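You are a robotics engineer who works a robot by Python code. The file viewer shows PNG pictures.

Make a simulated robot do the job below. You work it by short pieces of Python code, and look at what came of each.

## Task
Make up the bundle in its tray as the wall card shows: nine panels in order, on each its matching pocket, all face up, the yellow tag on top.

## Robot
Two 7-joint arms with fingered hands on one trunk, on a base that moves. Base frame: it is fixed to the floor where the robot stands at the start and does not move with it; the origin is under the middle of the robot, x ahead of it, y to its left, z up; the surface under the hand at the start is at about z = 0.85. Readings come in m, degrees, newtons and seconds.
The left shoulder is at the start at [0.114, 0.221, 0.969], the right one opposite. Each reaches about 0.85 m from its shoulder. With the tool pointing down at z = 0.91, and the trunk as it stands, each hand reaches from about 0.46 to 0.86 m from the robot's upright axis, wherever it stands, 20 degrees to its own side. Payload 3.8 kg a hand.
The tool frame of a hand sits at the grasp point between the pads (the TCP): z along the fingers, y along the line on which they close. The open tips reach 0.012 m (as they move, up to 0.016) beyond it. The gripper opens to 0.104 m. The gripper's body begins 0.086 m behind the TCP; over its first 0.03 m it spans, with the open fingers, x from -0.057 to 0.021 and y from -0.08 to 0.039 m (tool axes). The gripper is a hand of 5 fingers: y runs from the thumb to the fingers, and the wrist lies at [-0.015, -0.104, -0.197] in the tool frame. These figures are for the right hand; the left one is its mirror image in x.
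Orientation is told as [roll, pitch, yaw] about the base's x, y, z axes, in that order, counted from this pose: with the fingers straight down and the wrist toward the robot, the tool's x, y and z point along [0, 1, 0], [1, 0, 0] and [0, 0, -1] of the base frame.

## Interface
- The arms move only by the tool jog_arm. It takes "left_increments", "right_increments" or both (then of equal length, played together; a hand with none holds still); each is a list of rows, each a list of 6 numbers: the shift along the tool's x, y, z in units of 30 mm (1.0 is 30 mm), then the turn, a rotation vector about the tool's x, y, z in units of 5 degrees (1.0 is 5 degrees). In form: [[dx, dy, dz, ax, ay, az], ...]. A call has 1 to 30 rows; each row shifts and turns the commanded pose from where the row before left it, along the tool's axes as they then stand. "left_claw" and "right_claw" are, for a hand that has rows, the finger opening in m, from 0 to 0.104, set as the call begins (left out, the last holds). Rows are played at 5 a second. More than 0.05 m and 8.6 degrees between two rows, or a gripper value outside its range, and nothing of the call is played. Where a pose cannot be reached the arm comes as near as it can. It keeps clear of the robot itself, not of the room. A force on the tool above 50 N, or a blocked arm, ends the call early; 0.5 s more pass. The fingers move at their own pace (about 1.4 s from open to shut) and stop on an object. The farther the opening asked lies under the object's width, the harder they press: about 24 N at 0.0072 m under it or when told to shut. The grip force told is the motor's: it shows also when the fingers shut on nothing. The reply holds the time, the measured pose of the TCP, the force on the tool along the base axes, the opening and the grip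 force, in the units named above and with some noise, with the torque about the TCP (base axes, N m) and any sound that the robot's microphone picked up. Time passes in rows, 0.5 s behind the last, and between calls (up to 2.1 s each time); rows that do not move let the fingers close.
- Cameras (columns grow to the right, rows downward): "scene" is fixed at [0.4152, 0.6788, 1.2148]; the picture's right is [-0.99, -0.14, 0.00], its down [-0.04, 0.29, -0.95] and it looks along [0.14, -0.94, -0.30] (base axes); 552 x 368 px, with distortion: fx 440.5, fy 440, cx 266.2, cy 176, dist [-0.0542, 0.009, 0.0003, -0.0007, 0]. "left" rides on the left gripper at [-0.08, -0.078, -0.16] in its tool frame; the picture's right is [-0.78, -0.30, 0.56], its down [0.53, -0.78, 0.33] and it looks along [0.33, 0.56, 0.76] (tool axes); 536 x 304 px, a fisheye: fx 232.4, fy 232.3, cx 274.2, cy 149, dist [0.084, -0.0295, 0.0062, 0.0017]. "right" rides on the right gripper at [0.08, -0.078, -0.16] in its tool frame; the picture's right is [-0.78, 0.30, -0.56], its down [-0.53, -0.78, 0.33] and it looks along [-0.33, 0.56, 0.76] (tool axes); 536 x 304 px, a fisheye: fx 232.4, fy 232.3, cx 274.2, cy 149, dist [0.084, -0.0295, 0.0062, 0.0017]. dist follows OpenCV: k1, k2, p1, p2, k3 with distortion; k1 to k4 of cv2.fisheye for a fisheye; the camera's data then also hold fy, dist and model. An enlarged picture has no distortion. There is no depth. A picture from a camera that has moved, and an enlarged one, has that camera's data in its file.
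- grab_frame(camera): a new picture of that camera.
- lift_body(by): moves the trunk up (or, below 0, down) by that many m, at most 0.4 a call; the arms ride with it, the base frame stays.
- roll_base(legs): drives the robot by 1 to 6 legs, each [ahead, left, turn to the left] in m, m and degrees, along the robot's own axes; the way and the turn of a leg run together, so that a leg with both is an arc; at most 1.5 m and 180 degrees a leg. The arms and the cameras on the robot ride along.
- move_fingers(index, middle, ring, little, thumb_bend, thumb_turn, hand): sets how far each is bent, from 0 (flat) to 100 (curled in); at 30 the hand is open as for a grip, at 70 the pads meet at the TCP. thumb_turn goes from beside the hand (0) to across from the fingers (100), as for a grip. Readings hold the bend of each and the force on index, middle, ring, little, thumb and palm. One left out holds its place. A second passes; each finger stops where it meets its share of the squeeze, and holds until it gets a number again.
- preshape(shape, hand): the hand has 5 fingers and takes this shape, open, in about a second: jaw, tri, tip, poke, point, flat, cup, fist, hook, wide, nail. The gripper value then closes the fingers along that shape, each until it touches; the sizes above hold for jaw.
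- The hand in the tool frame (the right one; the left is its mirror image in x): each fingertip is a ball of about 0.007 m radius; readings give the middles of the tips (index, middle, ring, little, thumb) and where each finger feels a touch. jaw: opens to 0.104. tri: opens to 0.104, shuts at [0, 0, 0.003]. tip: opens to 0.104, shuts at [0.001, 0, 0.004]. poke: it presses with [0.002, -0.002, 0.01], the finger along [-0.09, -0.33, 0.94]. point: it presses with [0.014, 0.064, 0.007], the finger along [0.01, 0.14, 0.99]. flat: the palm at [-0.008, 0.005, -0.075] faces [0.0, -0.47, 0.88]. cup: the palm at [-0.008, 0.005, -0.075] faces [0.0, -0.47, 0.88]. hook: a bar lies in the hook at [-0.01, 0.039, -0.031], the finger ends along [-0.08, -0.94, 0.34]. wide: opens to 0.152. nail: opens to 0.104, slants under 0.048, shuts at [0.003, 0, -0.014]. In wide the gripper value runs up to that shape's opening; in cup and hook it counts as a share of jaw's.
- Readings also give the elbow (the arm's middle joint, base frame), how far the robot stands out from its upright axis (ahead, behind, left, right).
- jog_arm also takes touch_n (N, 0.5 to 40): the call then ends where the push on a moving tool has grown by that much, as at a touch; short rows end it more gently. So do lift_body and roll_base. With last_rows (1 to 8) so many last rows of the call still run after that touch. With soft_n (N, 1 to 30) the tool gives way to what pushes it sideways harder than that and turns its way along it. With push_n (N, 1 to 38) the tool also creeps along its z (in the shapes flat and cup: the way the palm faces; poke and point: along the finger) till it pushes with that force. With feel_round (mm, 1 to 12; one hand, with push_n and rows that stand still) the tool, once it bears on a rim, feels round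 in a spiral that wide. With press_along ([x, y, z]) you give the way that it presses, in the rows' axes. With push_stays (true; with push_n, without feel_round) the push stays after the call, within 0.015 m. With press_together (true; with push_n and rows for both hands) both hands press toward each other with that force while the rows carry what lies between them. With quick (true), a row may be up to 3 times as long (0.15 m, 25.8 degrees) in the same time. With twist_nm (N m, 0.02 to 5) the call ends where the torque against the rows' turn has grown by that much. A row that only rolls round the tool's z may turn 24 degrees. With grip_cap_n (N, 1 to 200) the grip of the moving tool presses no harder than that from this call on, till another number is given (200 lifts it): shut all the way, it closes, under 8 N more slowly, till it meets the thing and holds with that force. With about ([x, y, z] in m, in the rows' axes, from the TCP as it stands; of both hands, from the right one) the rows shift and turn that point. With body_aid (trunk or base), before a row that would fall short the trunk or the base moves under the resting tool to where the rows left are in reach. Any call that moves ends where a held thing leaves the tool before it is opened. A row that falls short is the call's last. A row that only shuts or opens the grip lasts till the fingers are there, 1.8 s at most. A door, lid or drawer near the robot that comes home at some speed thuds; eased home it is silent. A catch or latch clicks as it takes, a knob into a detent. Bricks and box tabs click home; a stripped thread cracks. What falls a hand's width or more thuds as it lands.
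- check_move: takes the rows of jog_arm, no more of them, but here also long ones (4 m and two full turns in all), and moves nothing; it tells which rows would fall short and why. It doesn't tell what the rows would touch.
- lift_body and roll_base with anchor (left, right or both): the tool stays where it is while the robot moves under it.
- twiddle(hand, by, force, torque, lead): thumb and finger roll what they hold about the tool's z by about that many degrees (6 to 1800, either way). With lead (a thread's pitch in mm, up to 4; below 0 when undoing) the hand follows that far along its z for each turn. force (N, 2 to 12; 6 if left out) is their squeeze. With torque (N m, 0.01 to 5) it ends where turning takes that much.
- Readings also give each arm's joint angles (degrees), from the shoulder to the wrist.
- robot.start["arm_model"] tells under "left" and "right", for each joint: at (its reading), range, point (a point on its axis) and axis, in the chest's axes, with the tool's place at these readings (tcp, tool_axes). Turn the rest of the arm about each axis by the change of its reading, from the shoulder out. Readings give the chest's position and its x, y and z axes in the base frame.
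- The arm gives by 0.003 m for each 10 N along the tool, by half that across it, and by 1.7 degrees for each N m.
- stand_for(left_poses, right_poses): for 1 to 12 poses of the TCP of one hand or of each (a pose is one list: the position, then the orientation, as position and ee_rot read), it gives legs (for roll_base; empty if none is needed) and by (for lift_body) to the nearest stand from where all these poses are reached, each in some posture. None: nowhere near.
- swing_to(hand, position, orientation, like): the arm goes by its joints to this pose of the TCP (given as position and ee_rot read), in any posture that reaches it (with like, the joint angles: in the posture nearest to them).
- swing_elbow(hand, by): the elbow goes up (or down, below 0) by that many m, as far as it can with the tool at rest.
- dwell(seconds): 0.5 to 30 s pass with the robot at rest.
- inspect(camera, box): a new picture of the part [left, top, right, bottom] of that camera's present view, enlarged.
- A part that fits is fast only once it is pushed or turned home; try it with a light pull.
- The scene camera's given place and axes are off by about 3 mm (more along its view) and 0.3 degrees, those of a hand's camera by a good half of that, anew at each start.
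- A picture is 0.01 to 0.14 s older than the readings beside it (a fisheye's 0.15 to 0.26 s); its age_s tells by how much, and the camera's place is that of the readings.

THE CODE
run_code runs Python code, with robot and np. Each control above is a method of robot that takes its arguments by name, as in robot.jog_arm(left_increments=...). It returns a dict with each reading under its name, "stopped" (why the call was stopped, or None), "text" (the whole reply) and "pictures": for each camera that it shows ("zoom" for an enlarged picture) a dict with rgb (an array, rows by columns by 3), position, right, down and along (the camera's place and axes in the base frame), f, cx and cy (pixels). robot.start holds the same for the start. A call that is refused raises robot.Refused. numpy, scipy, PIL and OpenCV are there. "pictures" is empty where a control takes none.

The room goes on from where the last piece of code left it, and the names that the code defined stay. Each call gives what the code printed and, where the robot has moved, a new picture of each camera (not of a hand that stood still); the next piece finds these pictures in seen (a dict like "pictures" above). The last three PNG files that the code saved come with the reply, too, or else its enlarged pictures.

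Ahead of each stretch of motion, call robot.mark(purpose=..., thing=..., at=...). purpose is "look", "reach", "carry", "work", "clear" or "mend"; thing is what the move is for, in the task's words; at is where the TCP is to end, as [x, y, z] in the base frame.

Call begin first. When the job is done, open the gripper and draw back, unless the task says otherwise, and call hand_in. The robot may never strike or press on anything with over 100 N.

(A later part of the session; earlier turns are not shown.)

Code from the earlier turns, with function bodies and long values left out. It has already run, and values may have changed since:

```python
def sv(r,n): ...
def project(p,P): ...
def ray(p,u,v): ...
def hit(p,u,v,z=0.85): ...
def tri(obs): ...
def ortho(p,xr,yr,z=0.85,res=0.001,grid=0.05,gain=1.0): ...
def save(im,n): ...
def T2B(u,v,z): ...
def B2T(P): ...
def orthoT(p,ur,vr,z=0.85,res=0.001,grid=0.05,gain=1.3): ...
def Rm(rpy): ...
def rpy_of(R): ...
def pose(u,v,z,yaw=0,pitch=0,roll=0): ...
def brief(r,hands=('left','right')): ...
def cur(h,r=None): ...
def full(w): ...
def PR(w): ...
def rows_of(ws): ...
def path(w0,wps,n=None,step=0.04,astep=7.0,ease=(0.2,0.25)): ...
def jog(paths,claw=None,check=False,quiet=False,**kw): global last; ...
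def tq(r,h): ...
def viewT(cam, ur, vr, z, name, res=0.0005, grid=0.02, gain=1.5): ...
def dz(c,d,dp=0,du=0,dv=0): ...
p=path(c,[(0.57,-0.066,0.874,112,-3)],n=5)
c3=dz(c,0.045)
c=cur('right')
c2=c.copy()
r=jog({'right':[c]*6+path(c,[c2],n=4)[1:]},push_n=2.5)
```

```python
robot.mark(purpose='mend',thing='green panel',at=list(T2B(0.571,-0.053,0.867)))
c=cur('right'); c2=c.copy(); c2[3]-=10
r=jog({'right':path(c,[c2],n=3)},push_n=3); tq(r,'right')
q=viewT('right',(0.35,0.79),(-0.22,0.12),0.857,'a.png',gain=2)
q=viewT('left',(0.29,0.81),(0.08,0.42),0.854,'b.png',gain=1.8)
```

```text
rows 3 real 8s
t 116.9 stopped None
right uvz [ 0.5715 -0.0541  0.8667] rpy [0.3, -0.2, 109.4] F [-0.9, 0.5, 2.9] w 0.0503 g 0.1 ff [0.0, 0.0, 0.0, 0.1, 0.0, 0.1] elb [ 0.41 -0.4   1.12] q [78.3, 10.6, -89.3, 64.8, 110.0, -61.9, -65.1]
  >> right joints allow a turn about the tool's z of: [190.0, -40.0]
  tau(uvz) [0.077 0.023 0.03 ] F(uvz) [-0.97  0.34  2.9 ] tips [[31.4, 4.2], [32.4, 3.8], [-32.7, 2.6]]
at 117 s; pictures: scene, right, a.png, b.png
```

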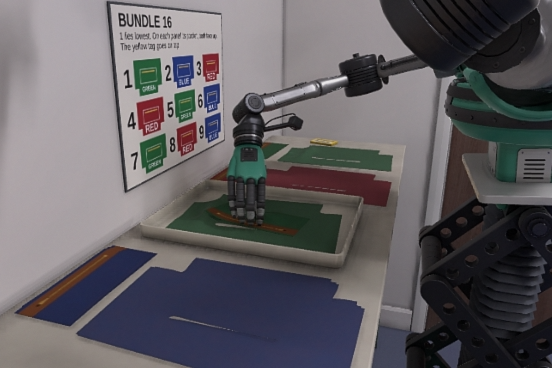

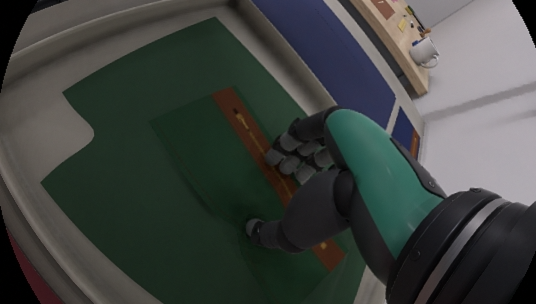

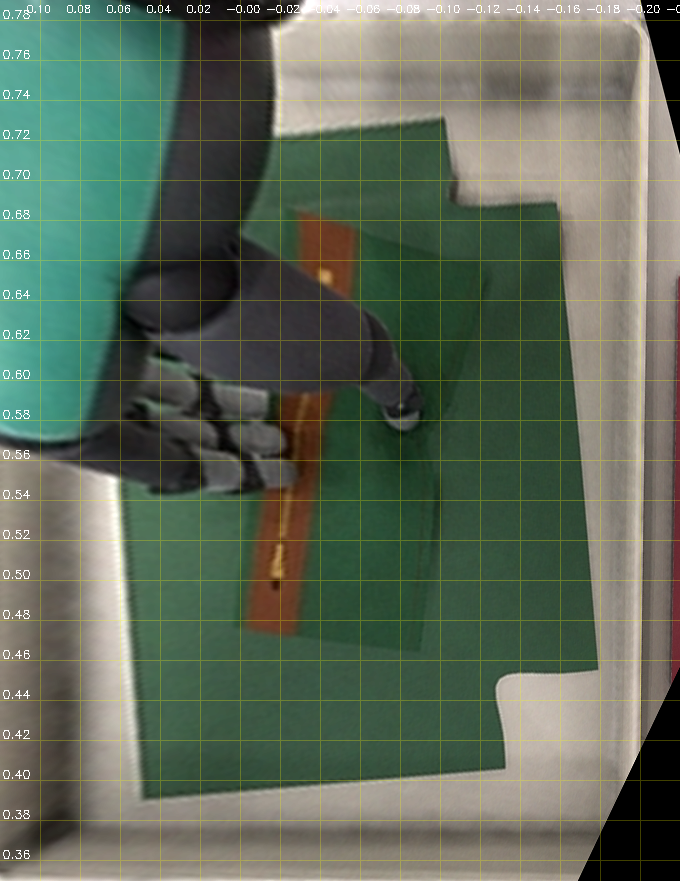

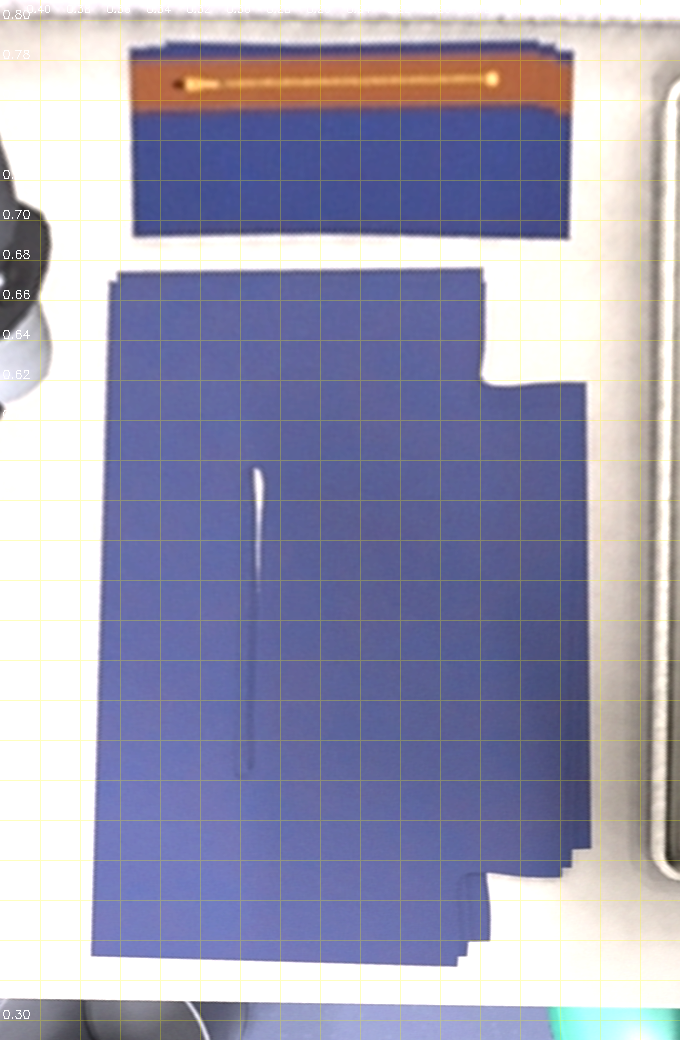

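```python
c=cur('right'); c2=c.copy(); c2[3]-=6
r=jog({'right':path(c,[c2],n=2)},push_n=3,quiet=True)
robot.mark(purpose='reach',thing='blue panel',at=list(T2B(0.617,0.256,0.865)))
c=dz(cur('right'),-0.0015)
pr=path(c,[(0.57,-0.07,0.93,98,0),(0.56,-0.25,1.05,55,0),(0.55,-0.37,1.15,20,0)],n=19)
pl=path(cur('left'),[(0.605,0.25,0.98,-3,-0.3),(0.617,0.256,0.874,-1,-0.3)],n=19,ease=(0.2,0.35))
t=jog({'right':pr,'left':pl},check=True); print(t.split('\n')[0])
if t.startswith('every'):
    r=jog({'right':pr,'left':pl},claw={'left':0.04,'right':0.04}); tq(r,'left')
    q=viewT('right',(0.35,0.79),(-0.22,0.12),0.857,'a.png',gain=2)
    q=viewT('left',(0.54,0.80),(0.10,0.40),0.853,'b.png',res=0.0003,gain=1.5)
```

```text
every row is in reach
rows 19 real 11s
t 122.1 stopped None
right uvz [ 0.5469 -0.3692  1.1521] rpy [0.0, 0.0, 19.6] F [-0.3, -1.1, 0.6] w 0.0411 g 0.1 ff [0.0, 0.0, 0.0, 0.0, 0.1, 0.0] elb [ 0.24 -0.64  1.24] q [113.5, 73.3, -83.4, 121.8, 88.6, -75.9, 31.6]
left uvz [0.6171 0.2565 0.8752] rpy [0.1, -0.3, -1.1] F [-0.1, 0.4, 0.1] w 0.0402 g 0.2 ff [0.0, 0.0, 0.1, 0.0, 0.0, 0.1] elb [0.21 0.35 1.16] q [64.1, 78.9, -76.6, 98.2, 63.9, -39.6, 28.7]
  >> left joints allow a turn about the tool's z of: [110.0, -170.0]
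  >> right joints allow a turn about the tool's z of: [160.0, -180.0]
  tau(uvz) [-0.03  -0.005 -0.05 ] F(uvz) [-0.17  0.38  0.1 ] tips [[27.2, 3.7], [26.7, 4.1], [-28.3, 2.6]]
at 122 s; pictures: scene, right, left, a.png, b.png
```

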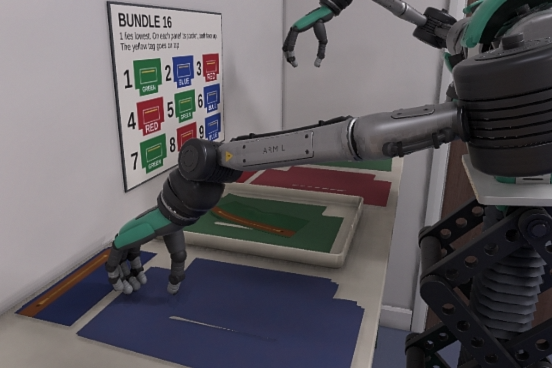

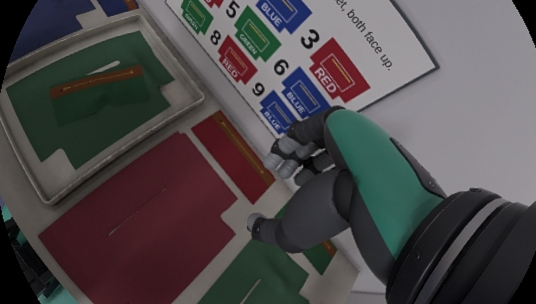

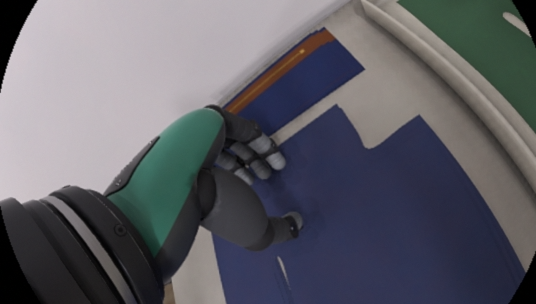

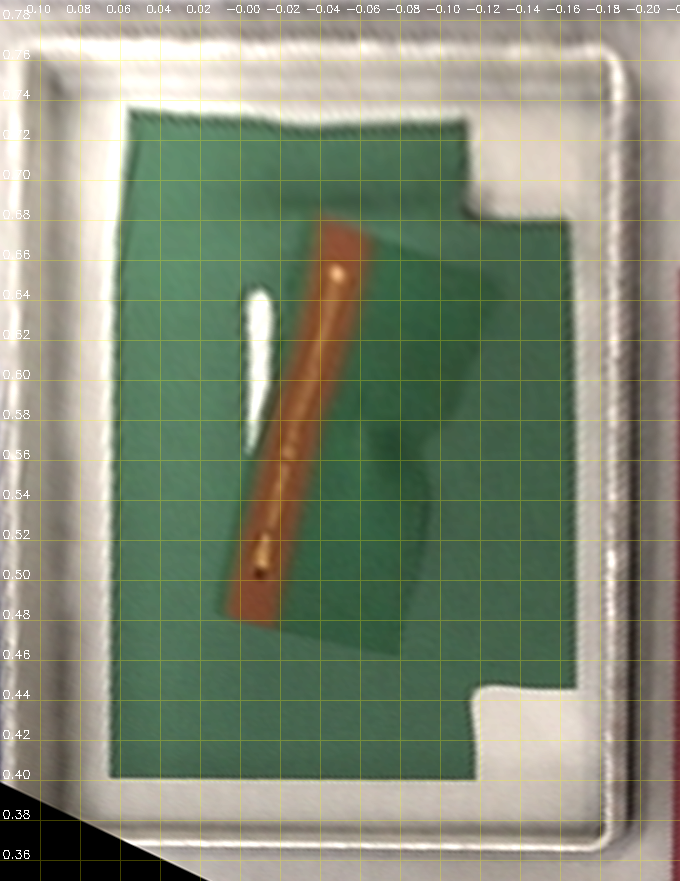

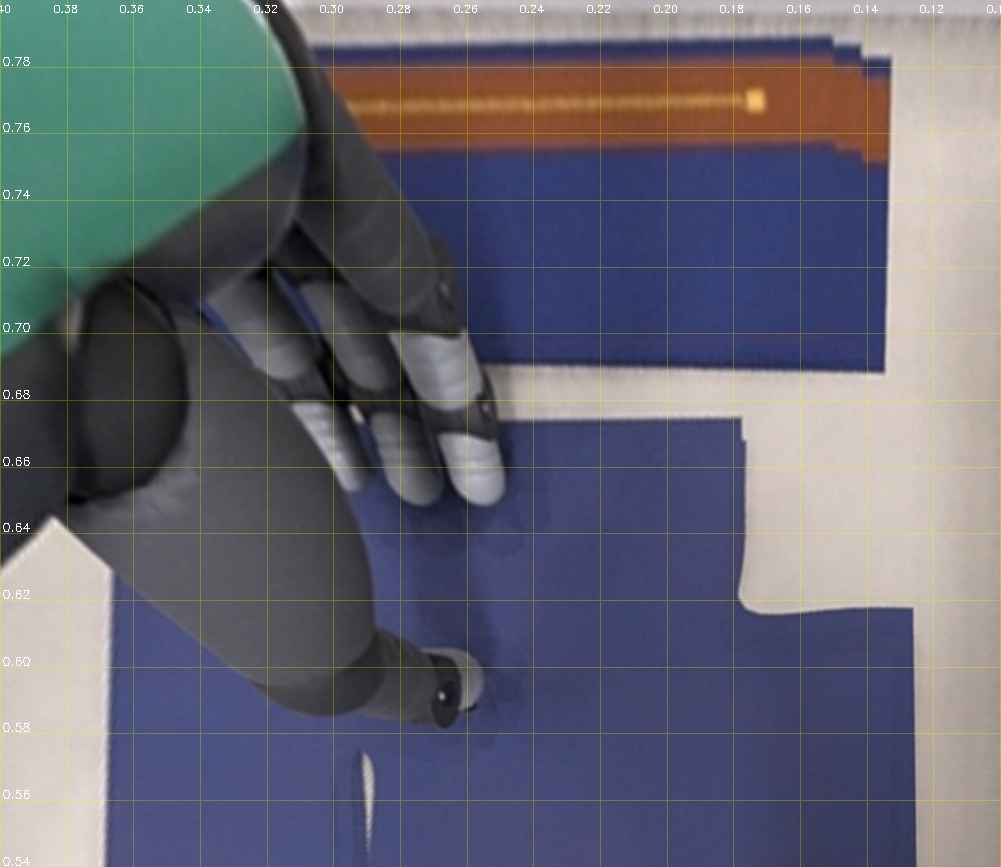

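```python
def setdown(h,z=0.8665,n=6,push=1.5,**kw):
    c=cur(h); e=c.copy(); e[2]=z
    for k,v in kw.items(): e[['u','v','z','yaw','pitch','roll'].index(k)]=v
    r=jog({h:path(c,[e],n=3)+[e]*n},push_n=push); tq(r,h); return r
r=setdown('left')
```

```text
rows 9 real 8s
t 124.1 stopped None
left uvz [0.6181 0.2552 0.8637] rpy [0.1, -0.3, -1.1] F [0.0, 0.1, 1.3] w 0.0409 g 0.1 ff [0.0, 0.0, 0.0, 0.0, 0.0, 0.1] elb [0.21 0.35 1.17] q [63.0, 78.2, -77.0, 97.4, 62.9, -38.4, 29.3]
  >> left_mean force: [-0.05, 0.16, 1.8]
  >> right_mean force: [-0.29, 0.04, 0.01]
  >> left joints allow a turn about the tool's z of: [110.0, -170.0]
  tau(uvz) [ 0.007 -0.039  0.   ] F(uvz) [-0.02  0.1   1.3 ] tips [[27.2, 3.7], [26.7, 4.1], [-28.3, 2.6]]
at 124 s; pictures: scene, left
```

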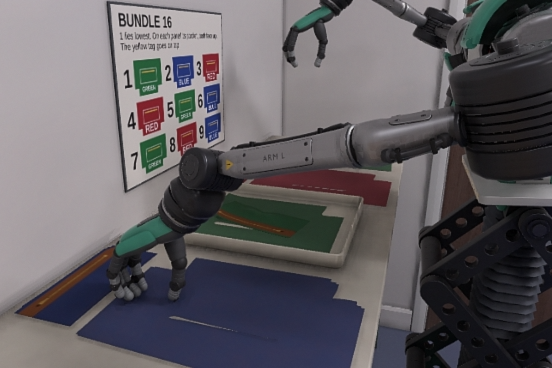

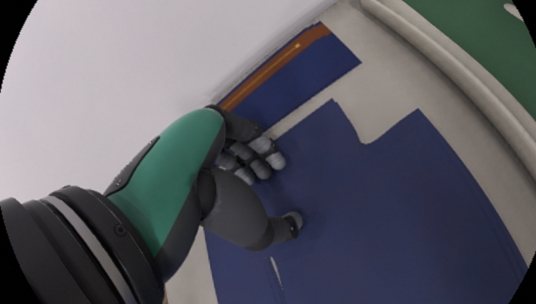

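```python
def pinch(h,dp=0.0,n=6,push=2,cap=5):
    c=cur(h); e=dz(c,0,dp)
    r=jog({h:[c]+[e]*n},claw={h:0.0},grip_cap_n=cap,push_n=push); tq(r,h); return r
robot.mark(purpose='work',thing='blue panel',at=list(T2B(0.618,0.255,0.864)))
r=pinch('left',dp=-0.2)
zk=sv(robot.inspect(camera='scene',box=[50,220,380,368]),'b.png')
zj=sv(robot.inspect(camera='left',box=[190,70,450,304]),'c.png')
```

```text
rows 6 real 11s
t 125.8 stopped None
left uvz [0.6194 0.2548 0.8638] rpy [0.2, -0.4, -1.0] F [1.0, -1.0, 1.5] w 0.0002 g 0.1 ff [0.0, 0.1, 0.1, 0.0, 0.1, 0.1] elb [0.21 0.35 1.17] q [63.0, 78.1, -76.9, 97.4, 62.8, -38.4, 29.4]
  >> left_mean force: [0.01, -0.13, 2.53]
  >> right_mean force: [0.09, 0.06, 0.1]
  >> left joints allow a turn about the tool's z of: [110.0, -170.0]
  tau(uvz) [ 0.015 -0.028  0.   ] F(uvz) [ 1.16 -0.82  1.5 ] tips [[4.4, 4.5], [6.6, 4.4], [-12.0, 2.8]]
at 126 s; pictures: scene, left, b.png, c.png
```

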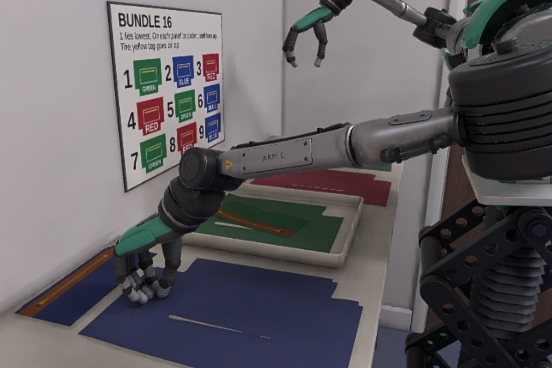

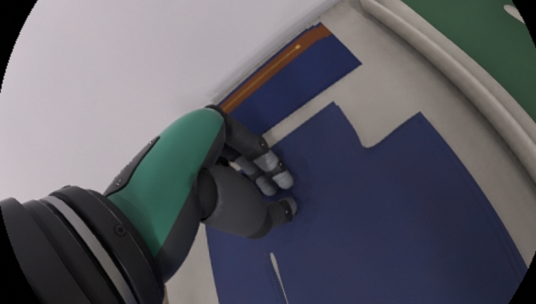

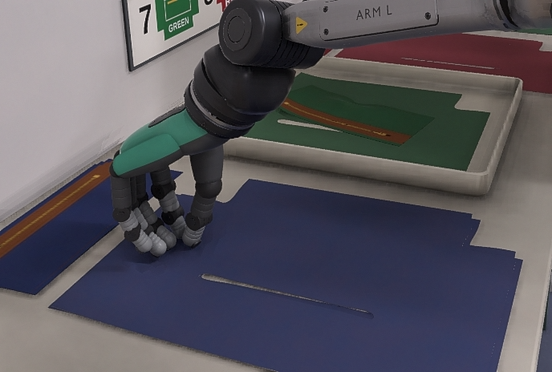

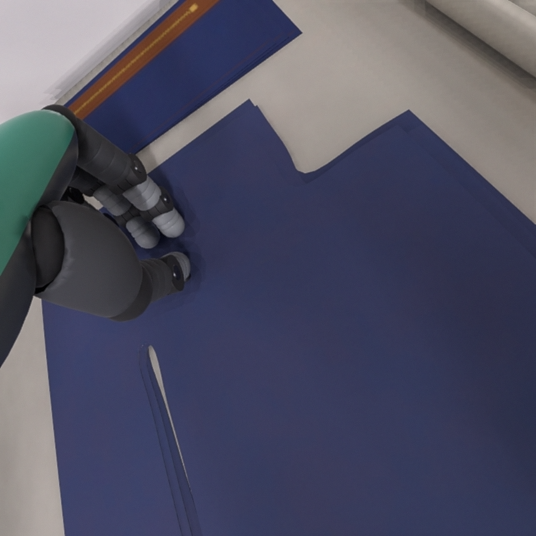

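```python
zj=sv(robot.inspect(camera='left',box=[255,85,385,185]),'c.png')
im=orthoT(zj,(0.60,0.70),(0.15,0.28),z=0.853,res=0.00015,gain=1.0,grid=0.01)
def stretch(im,lo=2,hi=60):
    g=im.astype(float); a,b=np.percentile(g.mean(2),[lo,hi]); return np.clip((g-a*0.6)/(b-a*0.6)*170,0,255).astype(np.uint8)
save(stretch(im),'a.png')
zk=sv(robot.inspect(camera='scene',box=[60,260,200,350]),'b.png')
```

```text
at 126 s; pictures: c.png, a.png, b.png
```

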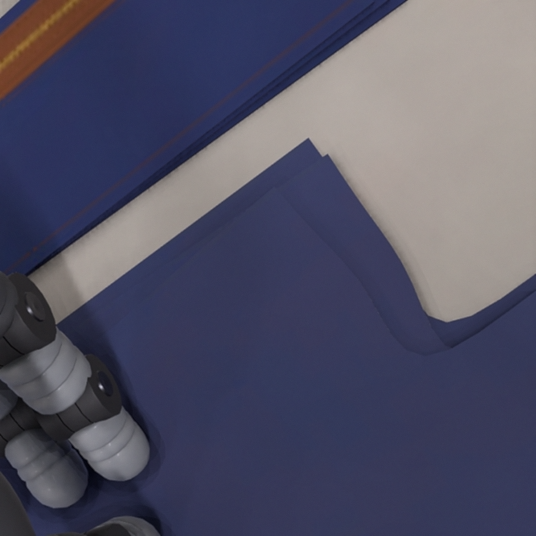

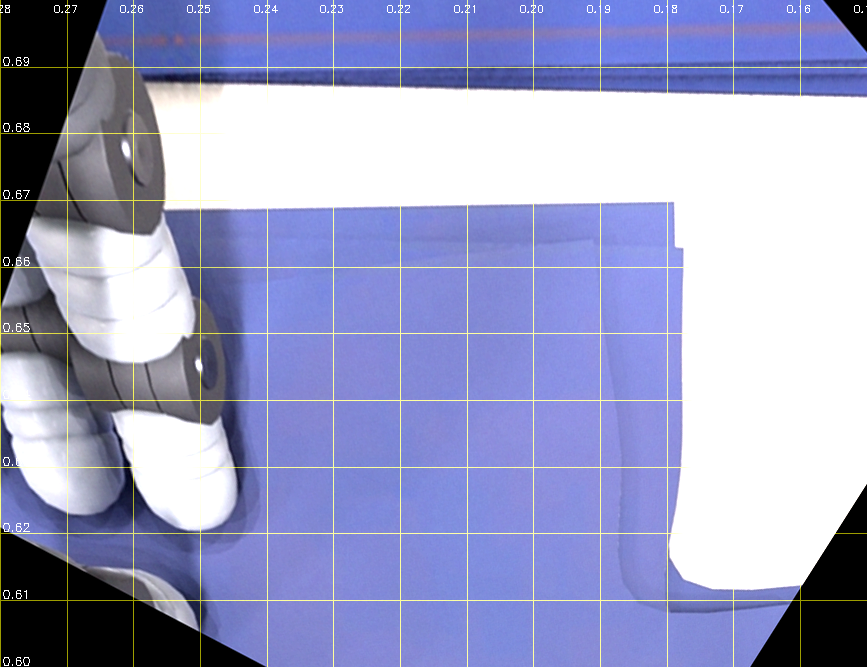

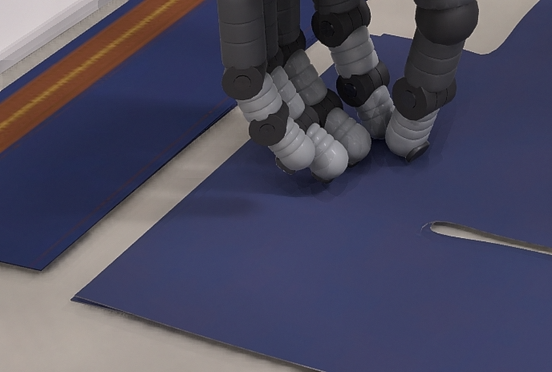

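```python
robot.mark(purpose='mend',thing='blue panel',at=list(T2B(0.62,0.255,0.864)))
c=cur('left'); e=full((0.62,0.255,0.868,-1,-0.4,0))
r=jog({'left':path(c,[e],n=2)+[e]*2},claw={'left':0.05},grip_cap_n=200)
r=setdown('left',z=0.8655,push=3.5,n=5)
zj=sv(robot.inspect(camera='left',box=[255,85,385,185]),'c.png')
save(stretch(orthoT(zj,(0.60,0.70),(0.15,0.28),z=0.853,res=0.00015,gain=1.0,grid=0.01)),'a.png')
```

```text
rows 4 real 7s
t 127.5 stopped None
left uvz [0.6189 0.2573 0.8678] rpy [-0.3, -0.4, -1.1] F [-0.2, -0.1, -0.9] w 0.0491 g 0.0 ff [0.0, 0.0, 0.0, 0.0, 0.1, 0.1] elb [0.21 0.35 1.17] q [63.2, 78.4, -76.7, 97.2, 64.1, -38.3, 28.4]
  >> left_mean force: [-0.1, 0.29, -0.26]
  >> right_mean force: [-0.12, -0.15, 0.0]
  >> left joints allow a turn about the tool's z of: [110.0, -170.0]
rows 8 real 6s
t 129.2 stopped None
left uvz [0.6182 0.2562 0.8632] rpy [-0.3, -0.4, -1.1] F [0.3, -0.6, 2.9] w 0.0499 g 0.1 ff [0.1, 0.1, 0.0, 0.1, 0.1, 0.1] elb [0.21 0.35 1.16] q [62.8, 78.2, -76.7, 97.0, 63.7, -38.1, 28.7]
  >> left_mean force: [0.08, 0.27, 4.4]
  >> right_mean force: [-0.02, 0.09, 0.07]
  >> left joints allow a turn about the tool's z of: [110.0, -170.0]
  tau(uvz) [-0.01   0.059  0.   ] F(uvz) [ 0.4  -0.54  2.9 ] tips [[31.6, 3.7], [31.7, 3.6], [-34.0, 4.4]]
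at 129 s; pictures: scene, left, c.png, a.png
```

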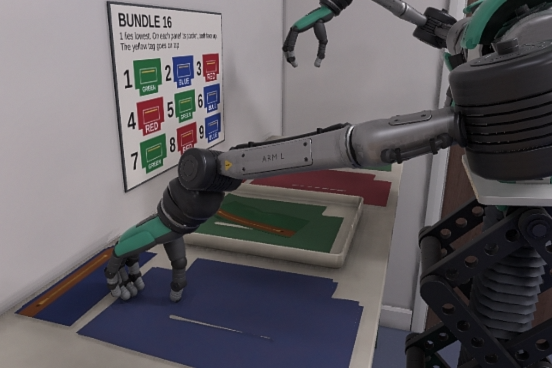

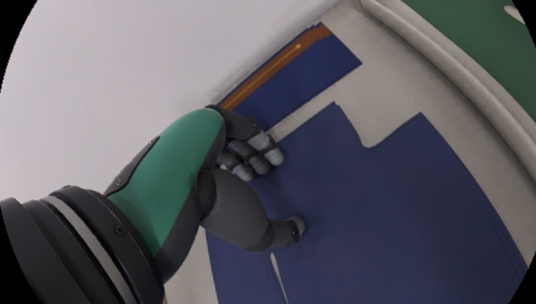

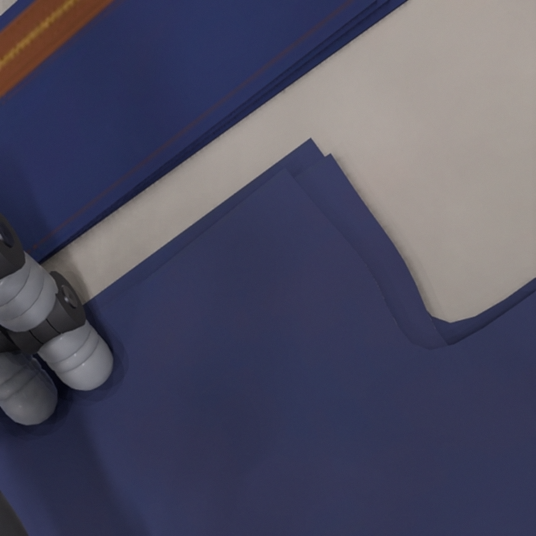

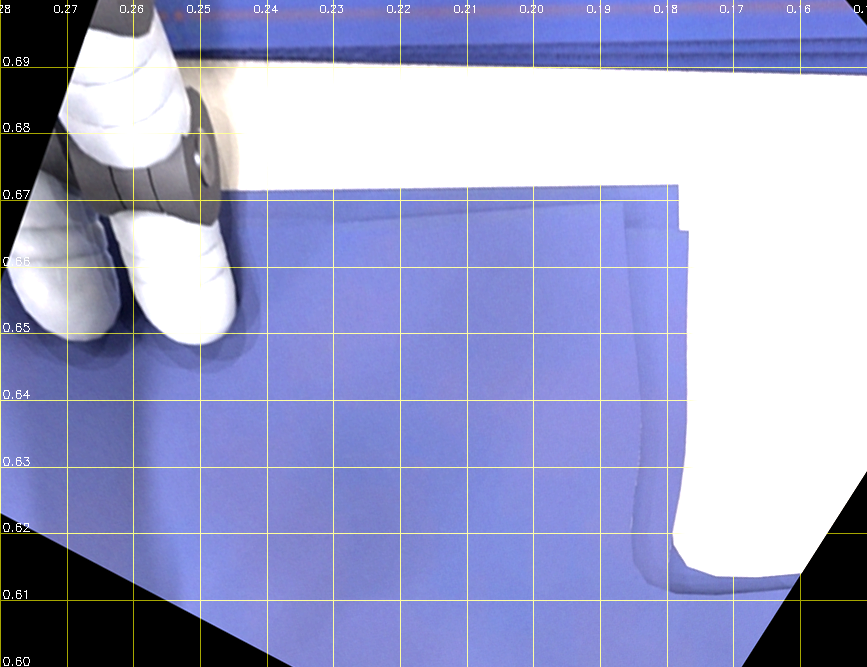

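```python
robot.mark(purpose='work',thing='blue panel',at=list(T2B(0.618,0.256,0.864)))
r=pinch('left',dp=0.15,push=3.5,n=7)
zk=sv(robot.inspect(camera='scene',box=[50,220,380,368]),'b.png')
zj=sv(robot.inspect(camera='left',box=[190,70,450,304]),'c.png')
```

```text
rows 7 real 9s
t 131.2 stopped None
left uvz [0.6186 0.256  0.8637] rpy [-0.2, -0.6, -1.0] F [0.5, -1.0, 3.6] w 0.006 g 0.0 ff [0.0, 0.0, 0.1, 0.1, 0.0, 0.1] elb [0.21 0.35 1.16] q [62.8, 78.2, -76.7, 97.1, 63.6, -37.9, 28.8]
  >> left_mean force: [-0.58, 0.2, 3.75]
  >> right_mean force: [0.01, 0.04, 0.07]
  >> left joints allow a turn about the tool's z of: [110.0, -170.0]
  tau(uvz) [ 0.031 -0.005 -0.03 ] F(uvz) [ 0.66 -0.9   3.6 ] tips [[7.9, 4.7], [9.2, 4.5], [-18.1, 4.0]]
at 131 s; pictures: scene, left, b.png, c.png
```

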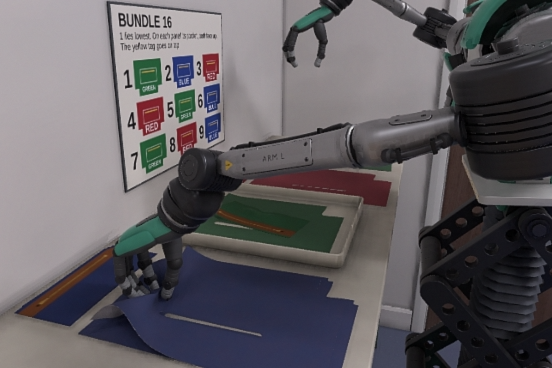

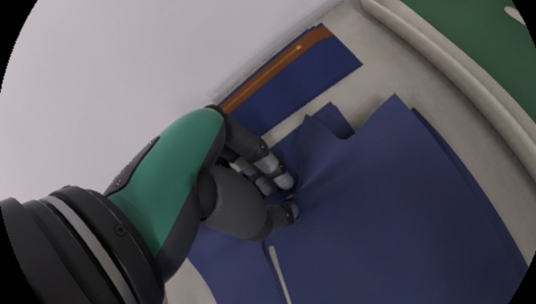

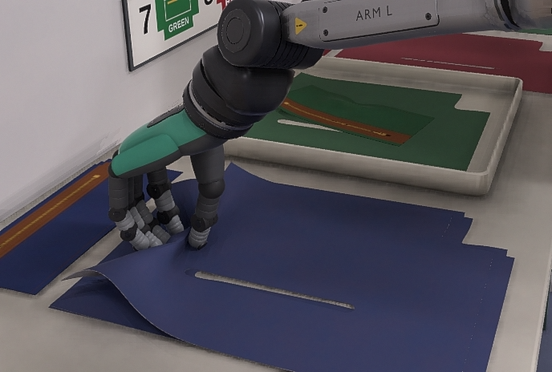

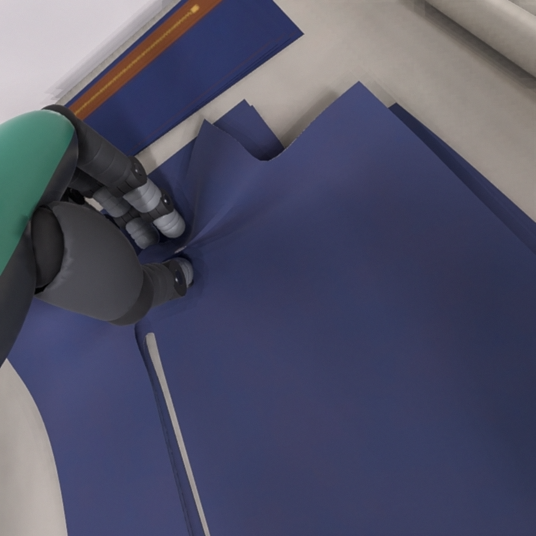

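```python
robot.mark(purpose='carry',thing='blue panel',at=list(T2B(0.655,-0.044,0.875)))
c=cur('left')
p=path(c,[(0.605,0.256,0.92,-1,0),(0.54,0.245,1.06,-3,4),(0.46,0.17,1.18,-8,10),(0.40,-0.03,1.19,-10,14)],step=0.035,ease=(0.25,0.3))
t=jog({'left':p+path(p[-1],[(0.375,-0.04,1.145,-15,14)],n=3)[1:]},check=True); print(t.split('\n')[0])
if t.startswith('every'):
    r=jog({'left':[c]*2+p}); tq(r,'left')
    zk=sv(robot.inspect(camera='scene',box=[200,0,480,290]),'b.png')
    zj=sv(robot.inspect(camera='right',box=[0,0,220,260]),'c.png')
```

```text
every row is in reach
rows 25 real 25s
t 136.9 stopped None
left uvz [ 0.4007 -0.0301  1.1896] rpy [-0.1, 14.2, -9.8] F [0.3, 0.2, -0.5] w 0.0034 g 4.9 ff [0.0, 0.1, 0.0, 0.0, 0.0, 0.1] elb [0.31 0.29 1.27] q [111.9, 54.3, -63.5, 131.8, 103.4, -104.6, 69.7]
  >> left joints allow a turn about the tool's z of: [160.0, -140.0]
  tau(uvz) [-0.005  0.03  -0.01 ] F(uvz) [ 0.26  0.25 -0.5 ] tips [[5.8, 4.9], [6.1, 4.2], [-12.3, 3.5]]
at 137 s; pictures: scene, left, b.png, c.png
```

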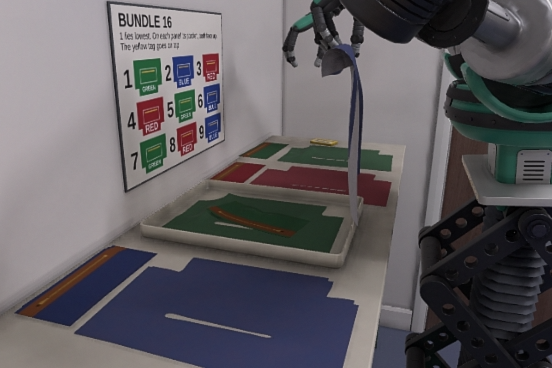

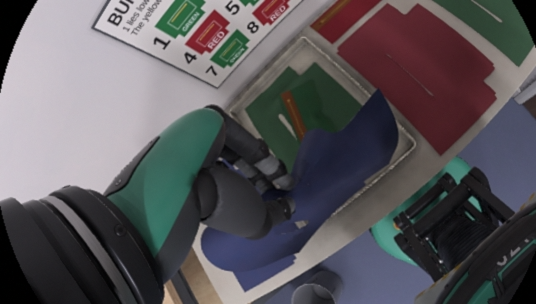

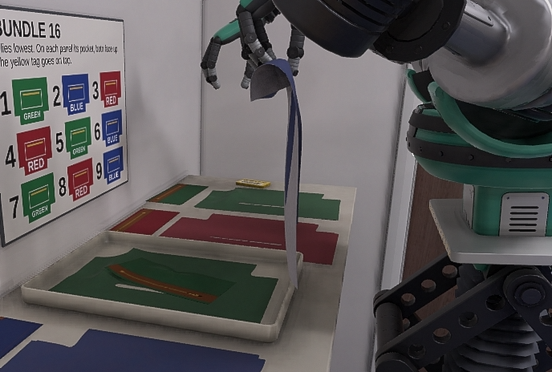

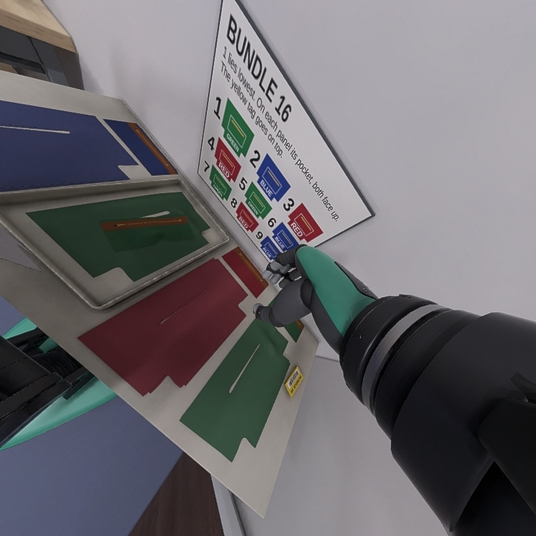

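```python
zk=sv(robot.inspect(camera='scene',box=[310,170,410,250]),'a.png')
zj=sv(robot.inspect(camera='right',box=[0,70,60,190]),'b.png')
zm=sv(robot.inspect(camera='left',box=[190,80,430,304]),'c.png')
```

```text
at 137 s; pictures: a.png, b.png, c.png
```

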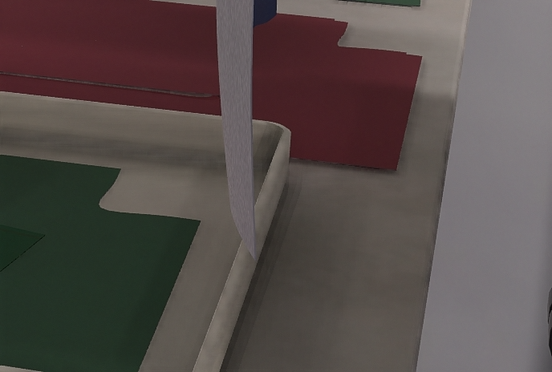

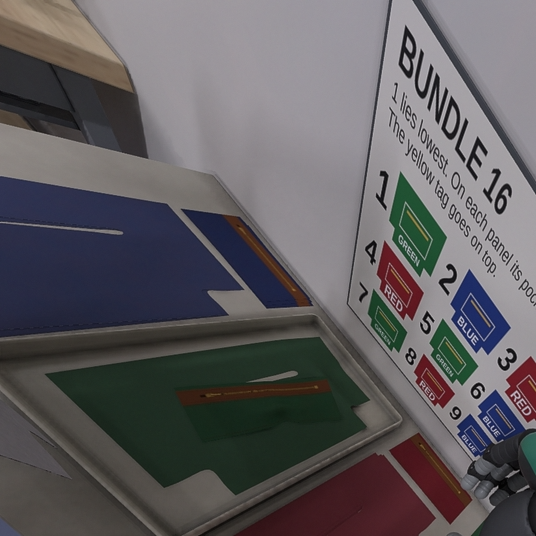

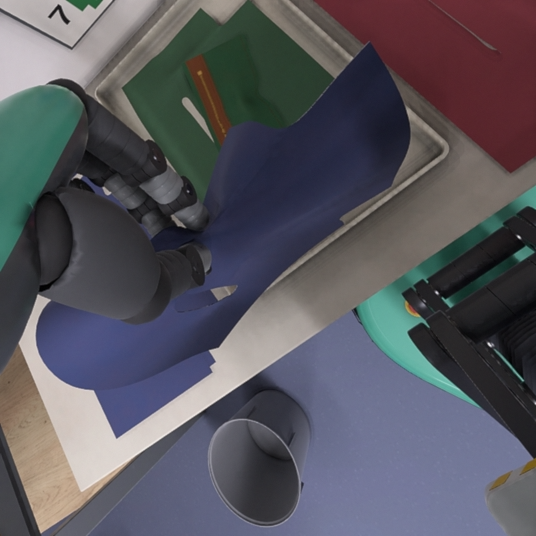

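```python
for k,o in {'near right':[(zj,68,477),(zm,343,223)],'near right2':[(zk,232,215),(zm,343,223)],'near left':[(zk,254,260),(zm,224,343)],'tab near':[(zk,276,15),(zm,391,186)]}.items():
    X,e=tri(o); print(k,B2T(X).round(3),(B2T(X)-cur('left')[:3]).round(3),np.round(e,4))
```

```text
near right [ 0.368 -0.069  0.877] [-0.033 -0.039 -0.313] [0.012 0.012]
near right2 [ 0.38  -0.064  0.886] [-0.021 -0.034 -0.304] [0.002 0.002]
near left [0.354 0.106 0.94 ] [-0.046  0.136 -0.249] [0.0008 0.0008]
tab near [ 0.374 -0.122  0.957] [-0.027 -0.092 -0.232] [0.0004 0.0004]
at 137 s; pictures: none, as the robot has not moved
```

```python
c=cur('left')
p=path(c,[(0.376,-0.034,1.178,-14,15,-8),(0.376,-0.035,1.152,-15,15,-10),(0.42,-0.037,1.133,-11,13,-10),(0.475,-0.04,1.09,-6,9,-8),(0.53,-0.042,1.03,-2,6,-6)],step=0.02,ease=(0.15,0.2))
t=jog({'left':p},check=True); print(t.split('\n')[0])
if t.startswith('every'):
    r=jog({'left':p}); tq(r,'left')
    zk=sv(robot.inspect(camera='scene',box=[130,60,430,280]),'b.png')
    q=viewT('left',(0.30,0.62),(-0.22,0.12),0.875,'a.png')
```

```text
every row is in reach
rows 15 real 19s
t 140.8 stopped None
left uvz [ 0.5306 -0.0413  1.0311] rpy [-5.9, 6.3, -2.1] F [0.4, -0.2, 0.0] w 0.0034 g 5.2 ff [0.0, 0.0, 0.1, 0.0, 0.0, 0.1] elb [0.32 0.3  1.19] q [90.2, 56.1, -78.8, 127.9, 65.4, -81.6, 71.8]
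  >> left joints allow a turn about the tool's z of: [220.0, -140.0]
  tau(uvz) [0.01  0.002 0.   ] F(uvz) [ 0.43 -0.13  0.  ] tips [[5.8, 4.9], [5.6, 3.0], [-12.3, 3.5]]
at 141 s; pictures: scene, left, b.png, a.png
```

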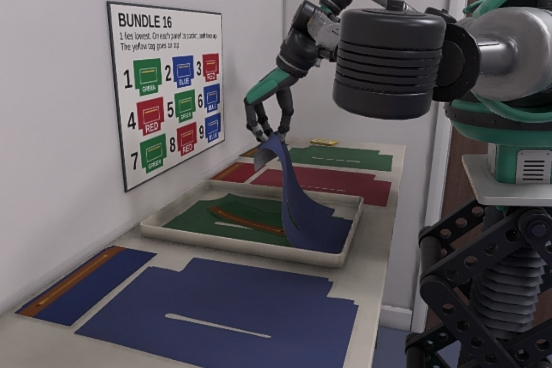

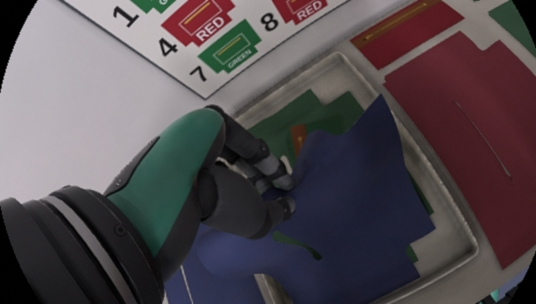

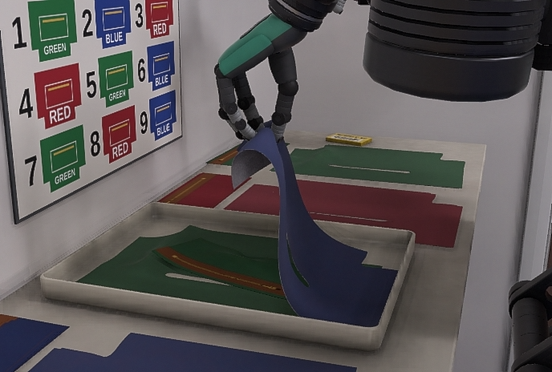

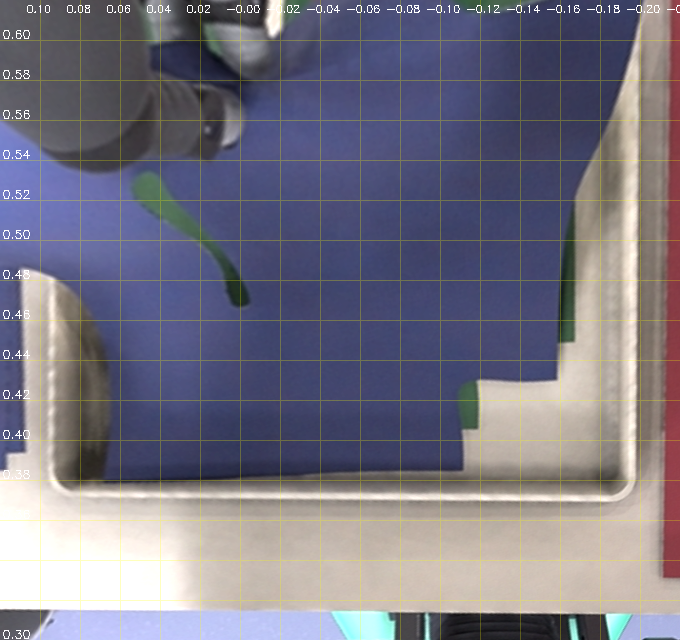

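```python
c=cur('left')
p=path(c,[(0.595,-0.045,0.975,0,-4,-2),(0.648,-0.047,0.925,2,-15,0)],step=0.02,ease=(0.2,0.3))
r=jog({'left':p}); tq(r,'left')
zk=sv(robot.inspect(camera='scene',box=[130,120,380,280]),'b.png')
q=viewT('right',(0.33,0.79),(-0.22,0.12),0.86,'a.png')
```

```text
rows 11 real 14s
t 143.3 stopped None
left uvz [ 0.6512 -0.0477  0.923 ] rpy [0.1, -15.6, 1.8] F [-0.4, -0.1, -0.4] w 0.0034 g 5.3 ff [0.0, 0.0, 0.0, 0.0, 0.0, 0.0] elb [0.35 0.25 1.14] q [79.8, 44.6, -92.9, 112.2, 21.7, -69.6, 84.7]
  >> left joints allow a turn about the tool's z of: [50.0, -110.0]
  tau(uvz) [-0.003  0.02   0.01 ] F(uvz) [-0.38 -0.17 -0.4 ] tips [[5.8, 4.9], [5.6, 3.0], [-12.3, 3.5]]
at 143 s; pictures: scene, left, b.png, a.png
```

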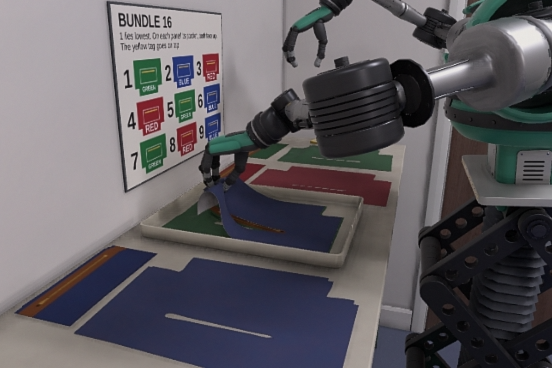

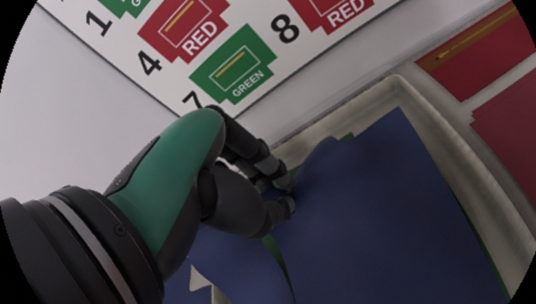

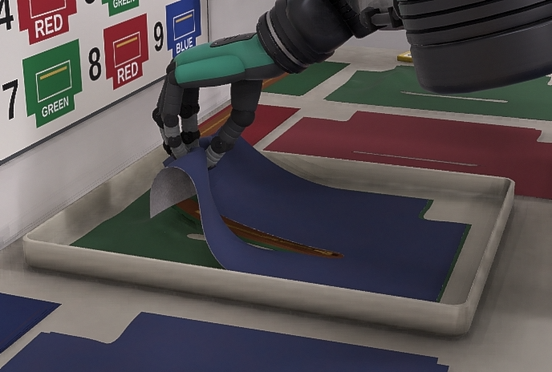

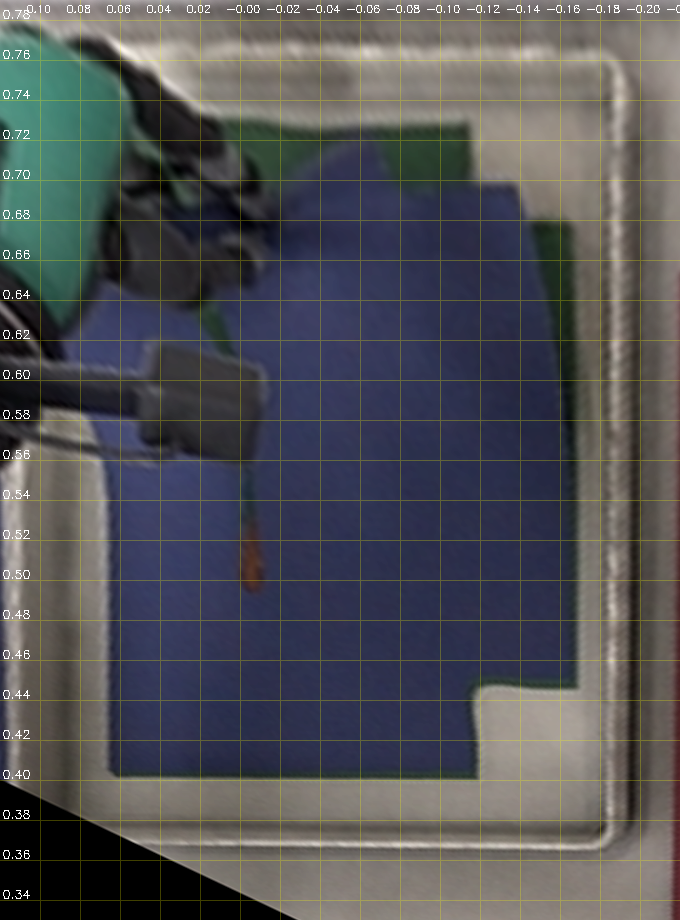

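```python
c=cur('left'); e=full((0.657,-0.047,0.915,-4,-28,10))
p=path(c,[e],n=4)
t=jog({'left':p},check=True); print(t.split('\n')[0])
if t.startswith('every'):
    r=jog({'left':p})
    zk=sv(robot.inspect(camera='scene',box=[130,140,330,270]),'a.png')
```

```text
every row is in reach
rows 4 real 5s
t 144.5 stopped None
left uvz [ 0.6537 -0.0471  0.9154] rpy [9.7, -27.7, -4.0] F [-0.3, -0.6, -0.6] w 0.0035 g 4.7 ff [0.0, 0.0, 0.1, 0.0, 0.1, 0.0] elb [0.35 0.25 1.13] q [77.0, 42.3, -98.0, 113.2, 1.8, -74.4, 87.6]
  >> left joints allow a turn about the tool's z of: [70.0, -70.0]
at 145 s; pictures: scene, left, a.png
```

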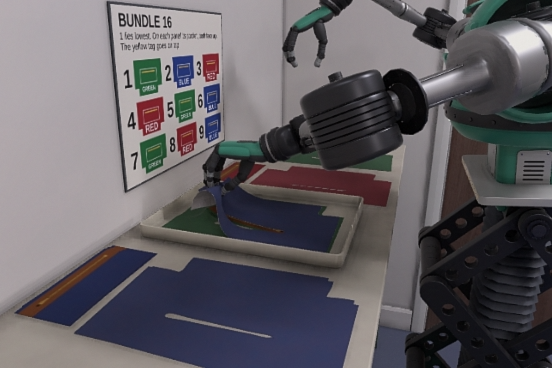

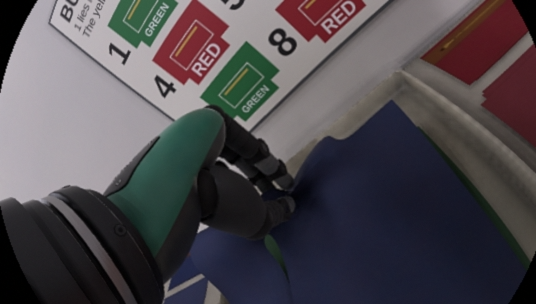

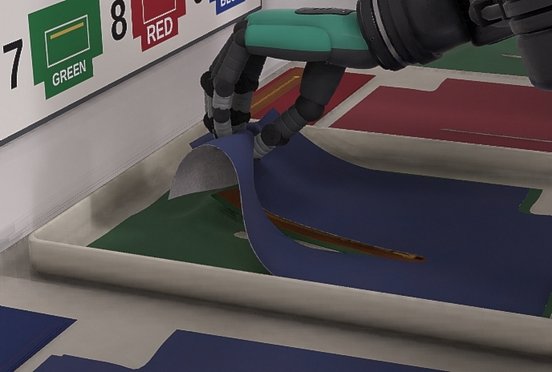

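```python
robot.mark(purpose='clear',thing='blue panel',at=list(T2B(0.66,-0.03,0.94)))
c=cur('left')
r=jog({'left':[c]*2+path(c,[(0.655,-0.035,0.94,-2,-8,2)],n=5)},claw={'left':0.05})
zk=sv(robot.inspect(camera='scene',box=[130,140,330,270]),'b.png')
q=viewT('right',(0.33,0.79),(-0.22,0.12),0.86,'a.png')
```

```text
rows 7 real 6s
t 147.2 stopped None
left uvz [ 0.6554 -0.035   0.9403] rpy [2.2, -8.1, -2.1] F [-0.1, -0.3, -0.4] w 0.049 g 0.1 ff [0.0, 0.0, 0.0, 0.0, 0.1, 0.0] elb [0.36 0.26 1.16] q [83.5, 45.1, -90.5, 108.4, 36.1, -67.8, 72.0]
  >> left joints allow a turn about the tool's z of: [200.0, -130.0]
at 147 s; pictures: scene, left, b.png, a.png
```

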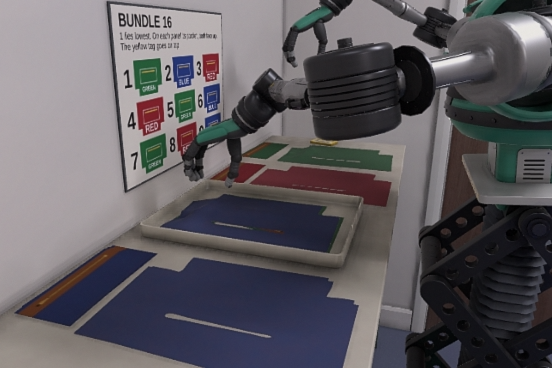

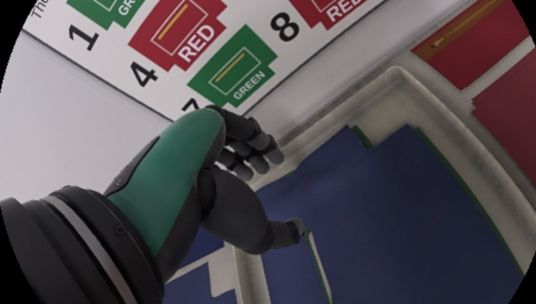

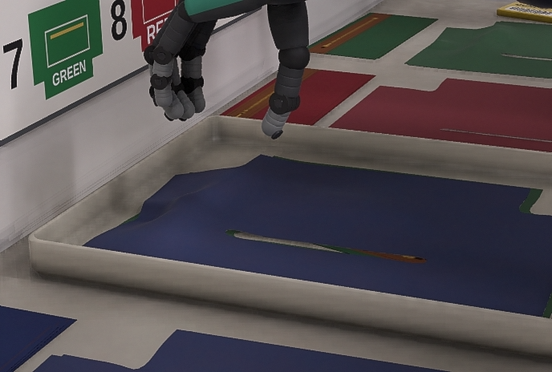

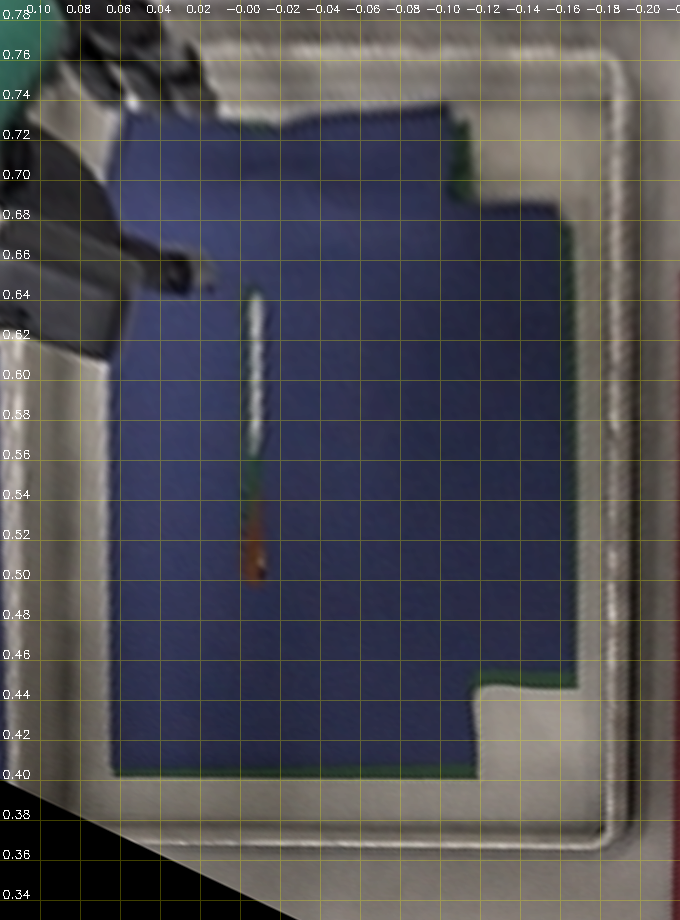

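```python
robot.mark(purpose='reach',thing='blue pocket',at=list(T2B(0.733,0.246,0.865)))
c=cur('left')
p=path(c,[(0.70,0.15,0.935,0,-2,0),(0.728,0.238,0.90,0,-0.4,0),(0.732,0.246,0.873,0,-0.4,0)],step=0.035,ease=(0.2,0.35))
p2=path(p[-1],[(0.68,0.18,0.96,15),(0.57,-0.05,0.94,90),(0.57,-0.06,0.88,90,-6)])
t=jog({'left':p},check=True); print(t.split('\n')[0]); print(jog({'left':[c,p[-1]]+p2[1:]},check=True).split('\n')[0])
if t.startswith('every'):
    r=jog({'left':p},claw={'left':0.036}); tq(r,'left')
    zk=sv(robot.inspect(camera='scene',box=[10,200,170,330]),'b.png')
    q=viewT('left',(0.66,0.81),(0.10,0.38),0.853,'a.png',res=0.0003)
```

```text
every row is in reach
every row is in reach
rows 12 real 4s
t 149.9 stopped None
left uvz [0.7322 0.2447 0.8728] rpy [-0.2, -0.2, 0.3] F [-0.2, 0.4, 0.3] w 0.0365 g 0.0 ff [0.1, 0.1, 0.0, 0.0, 0.0, 0.0] elb [0.31 0.3  1.15] q [79.4, 56.4, -89.6, 68.2, 75.4, -39.1, 18.5]
  >> left joints allow a turn about the tool's z of: [50.0, -100.0]
  tau(uvz) [-0.035  0.024  0.01 ] F(uvz) [-0.27  0.36  0.3 ] tips [[24.7, 3.7], [25.7, 4.1], [-25.3, 2.8]]
at 150 s; pictures: scene, left, b.png, a.png
```

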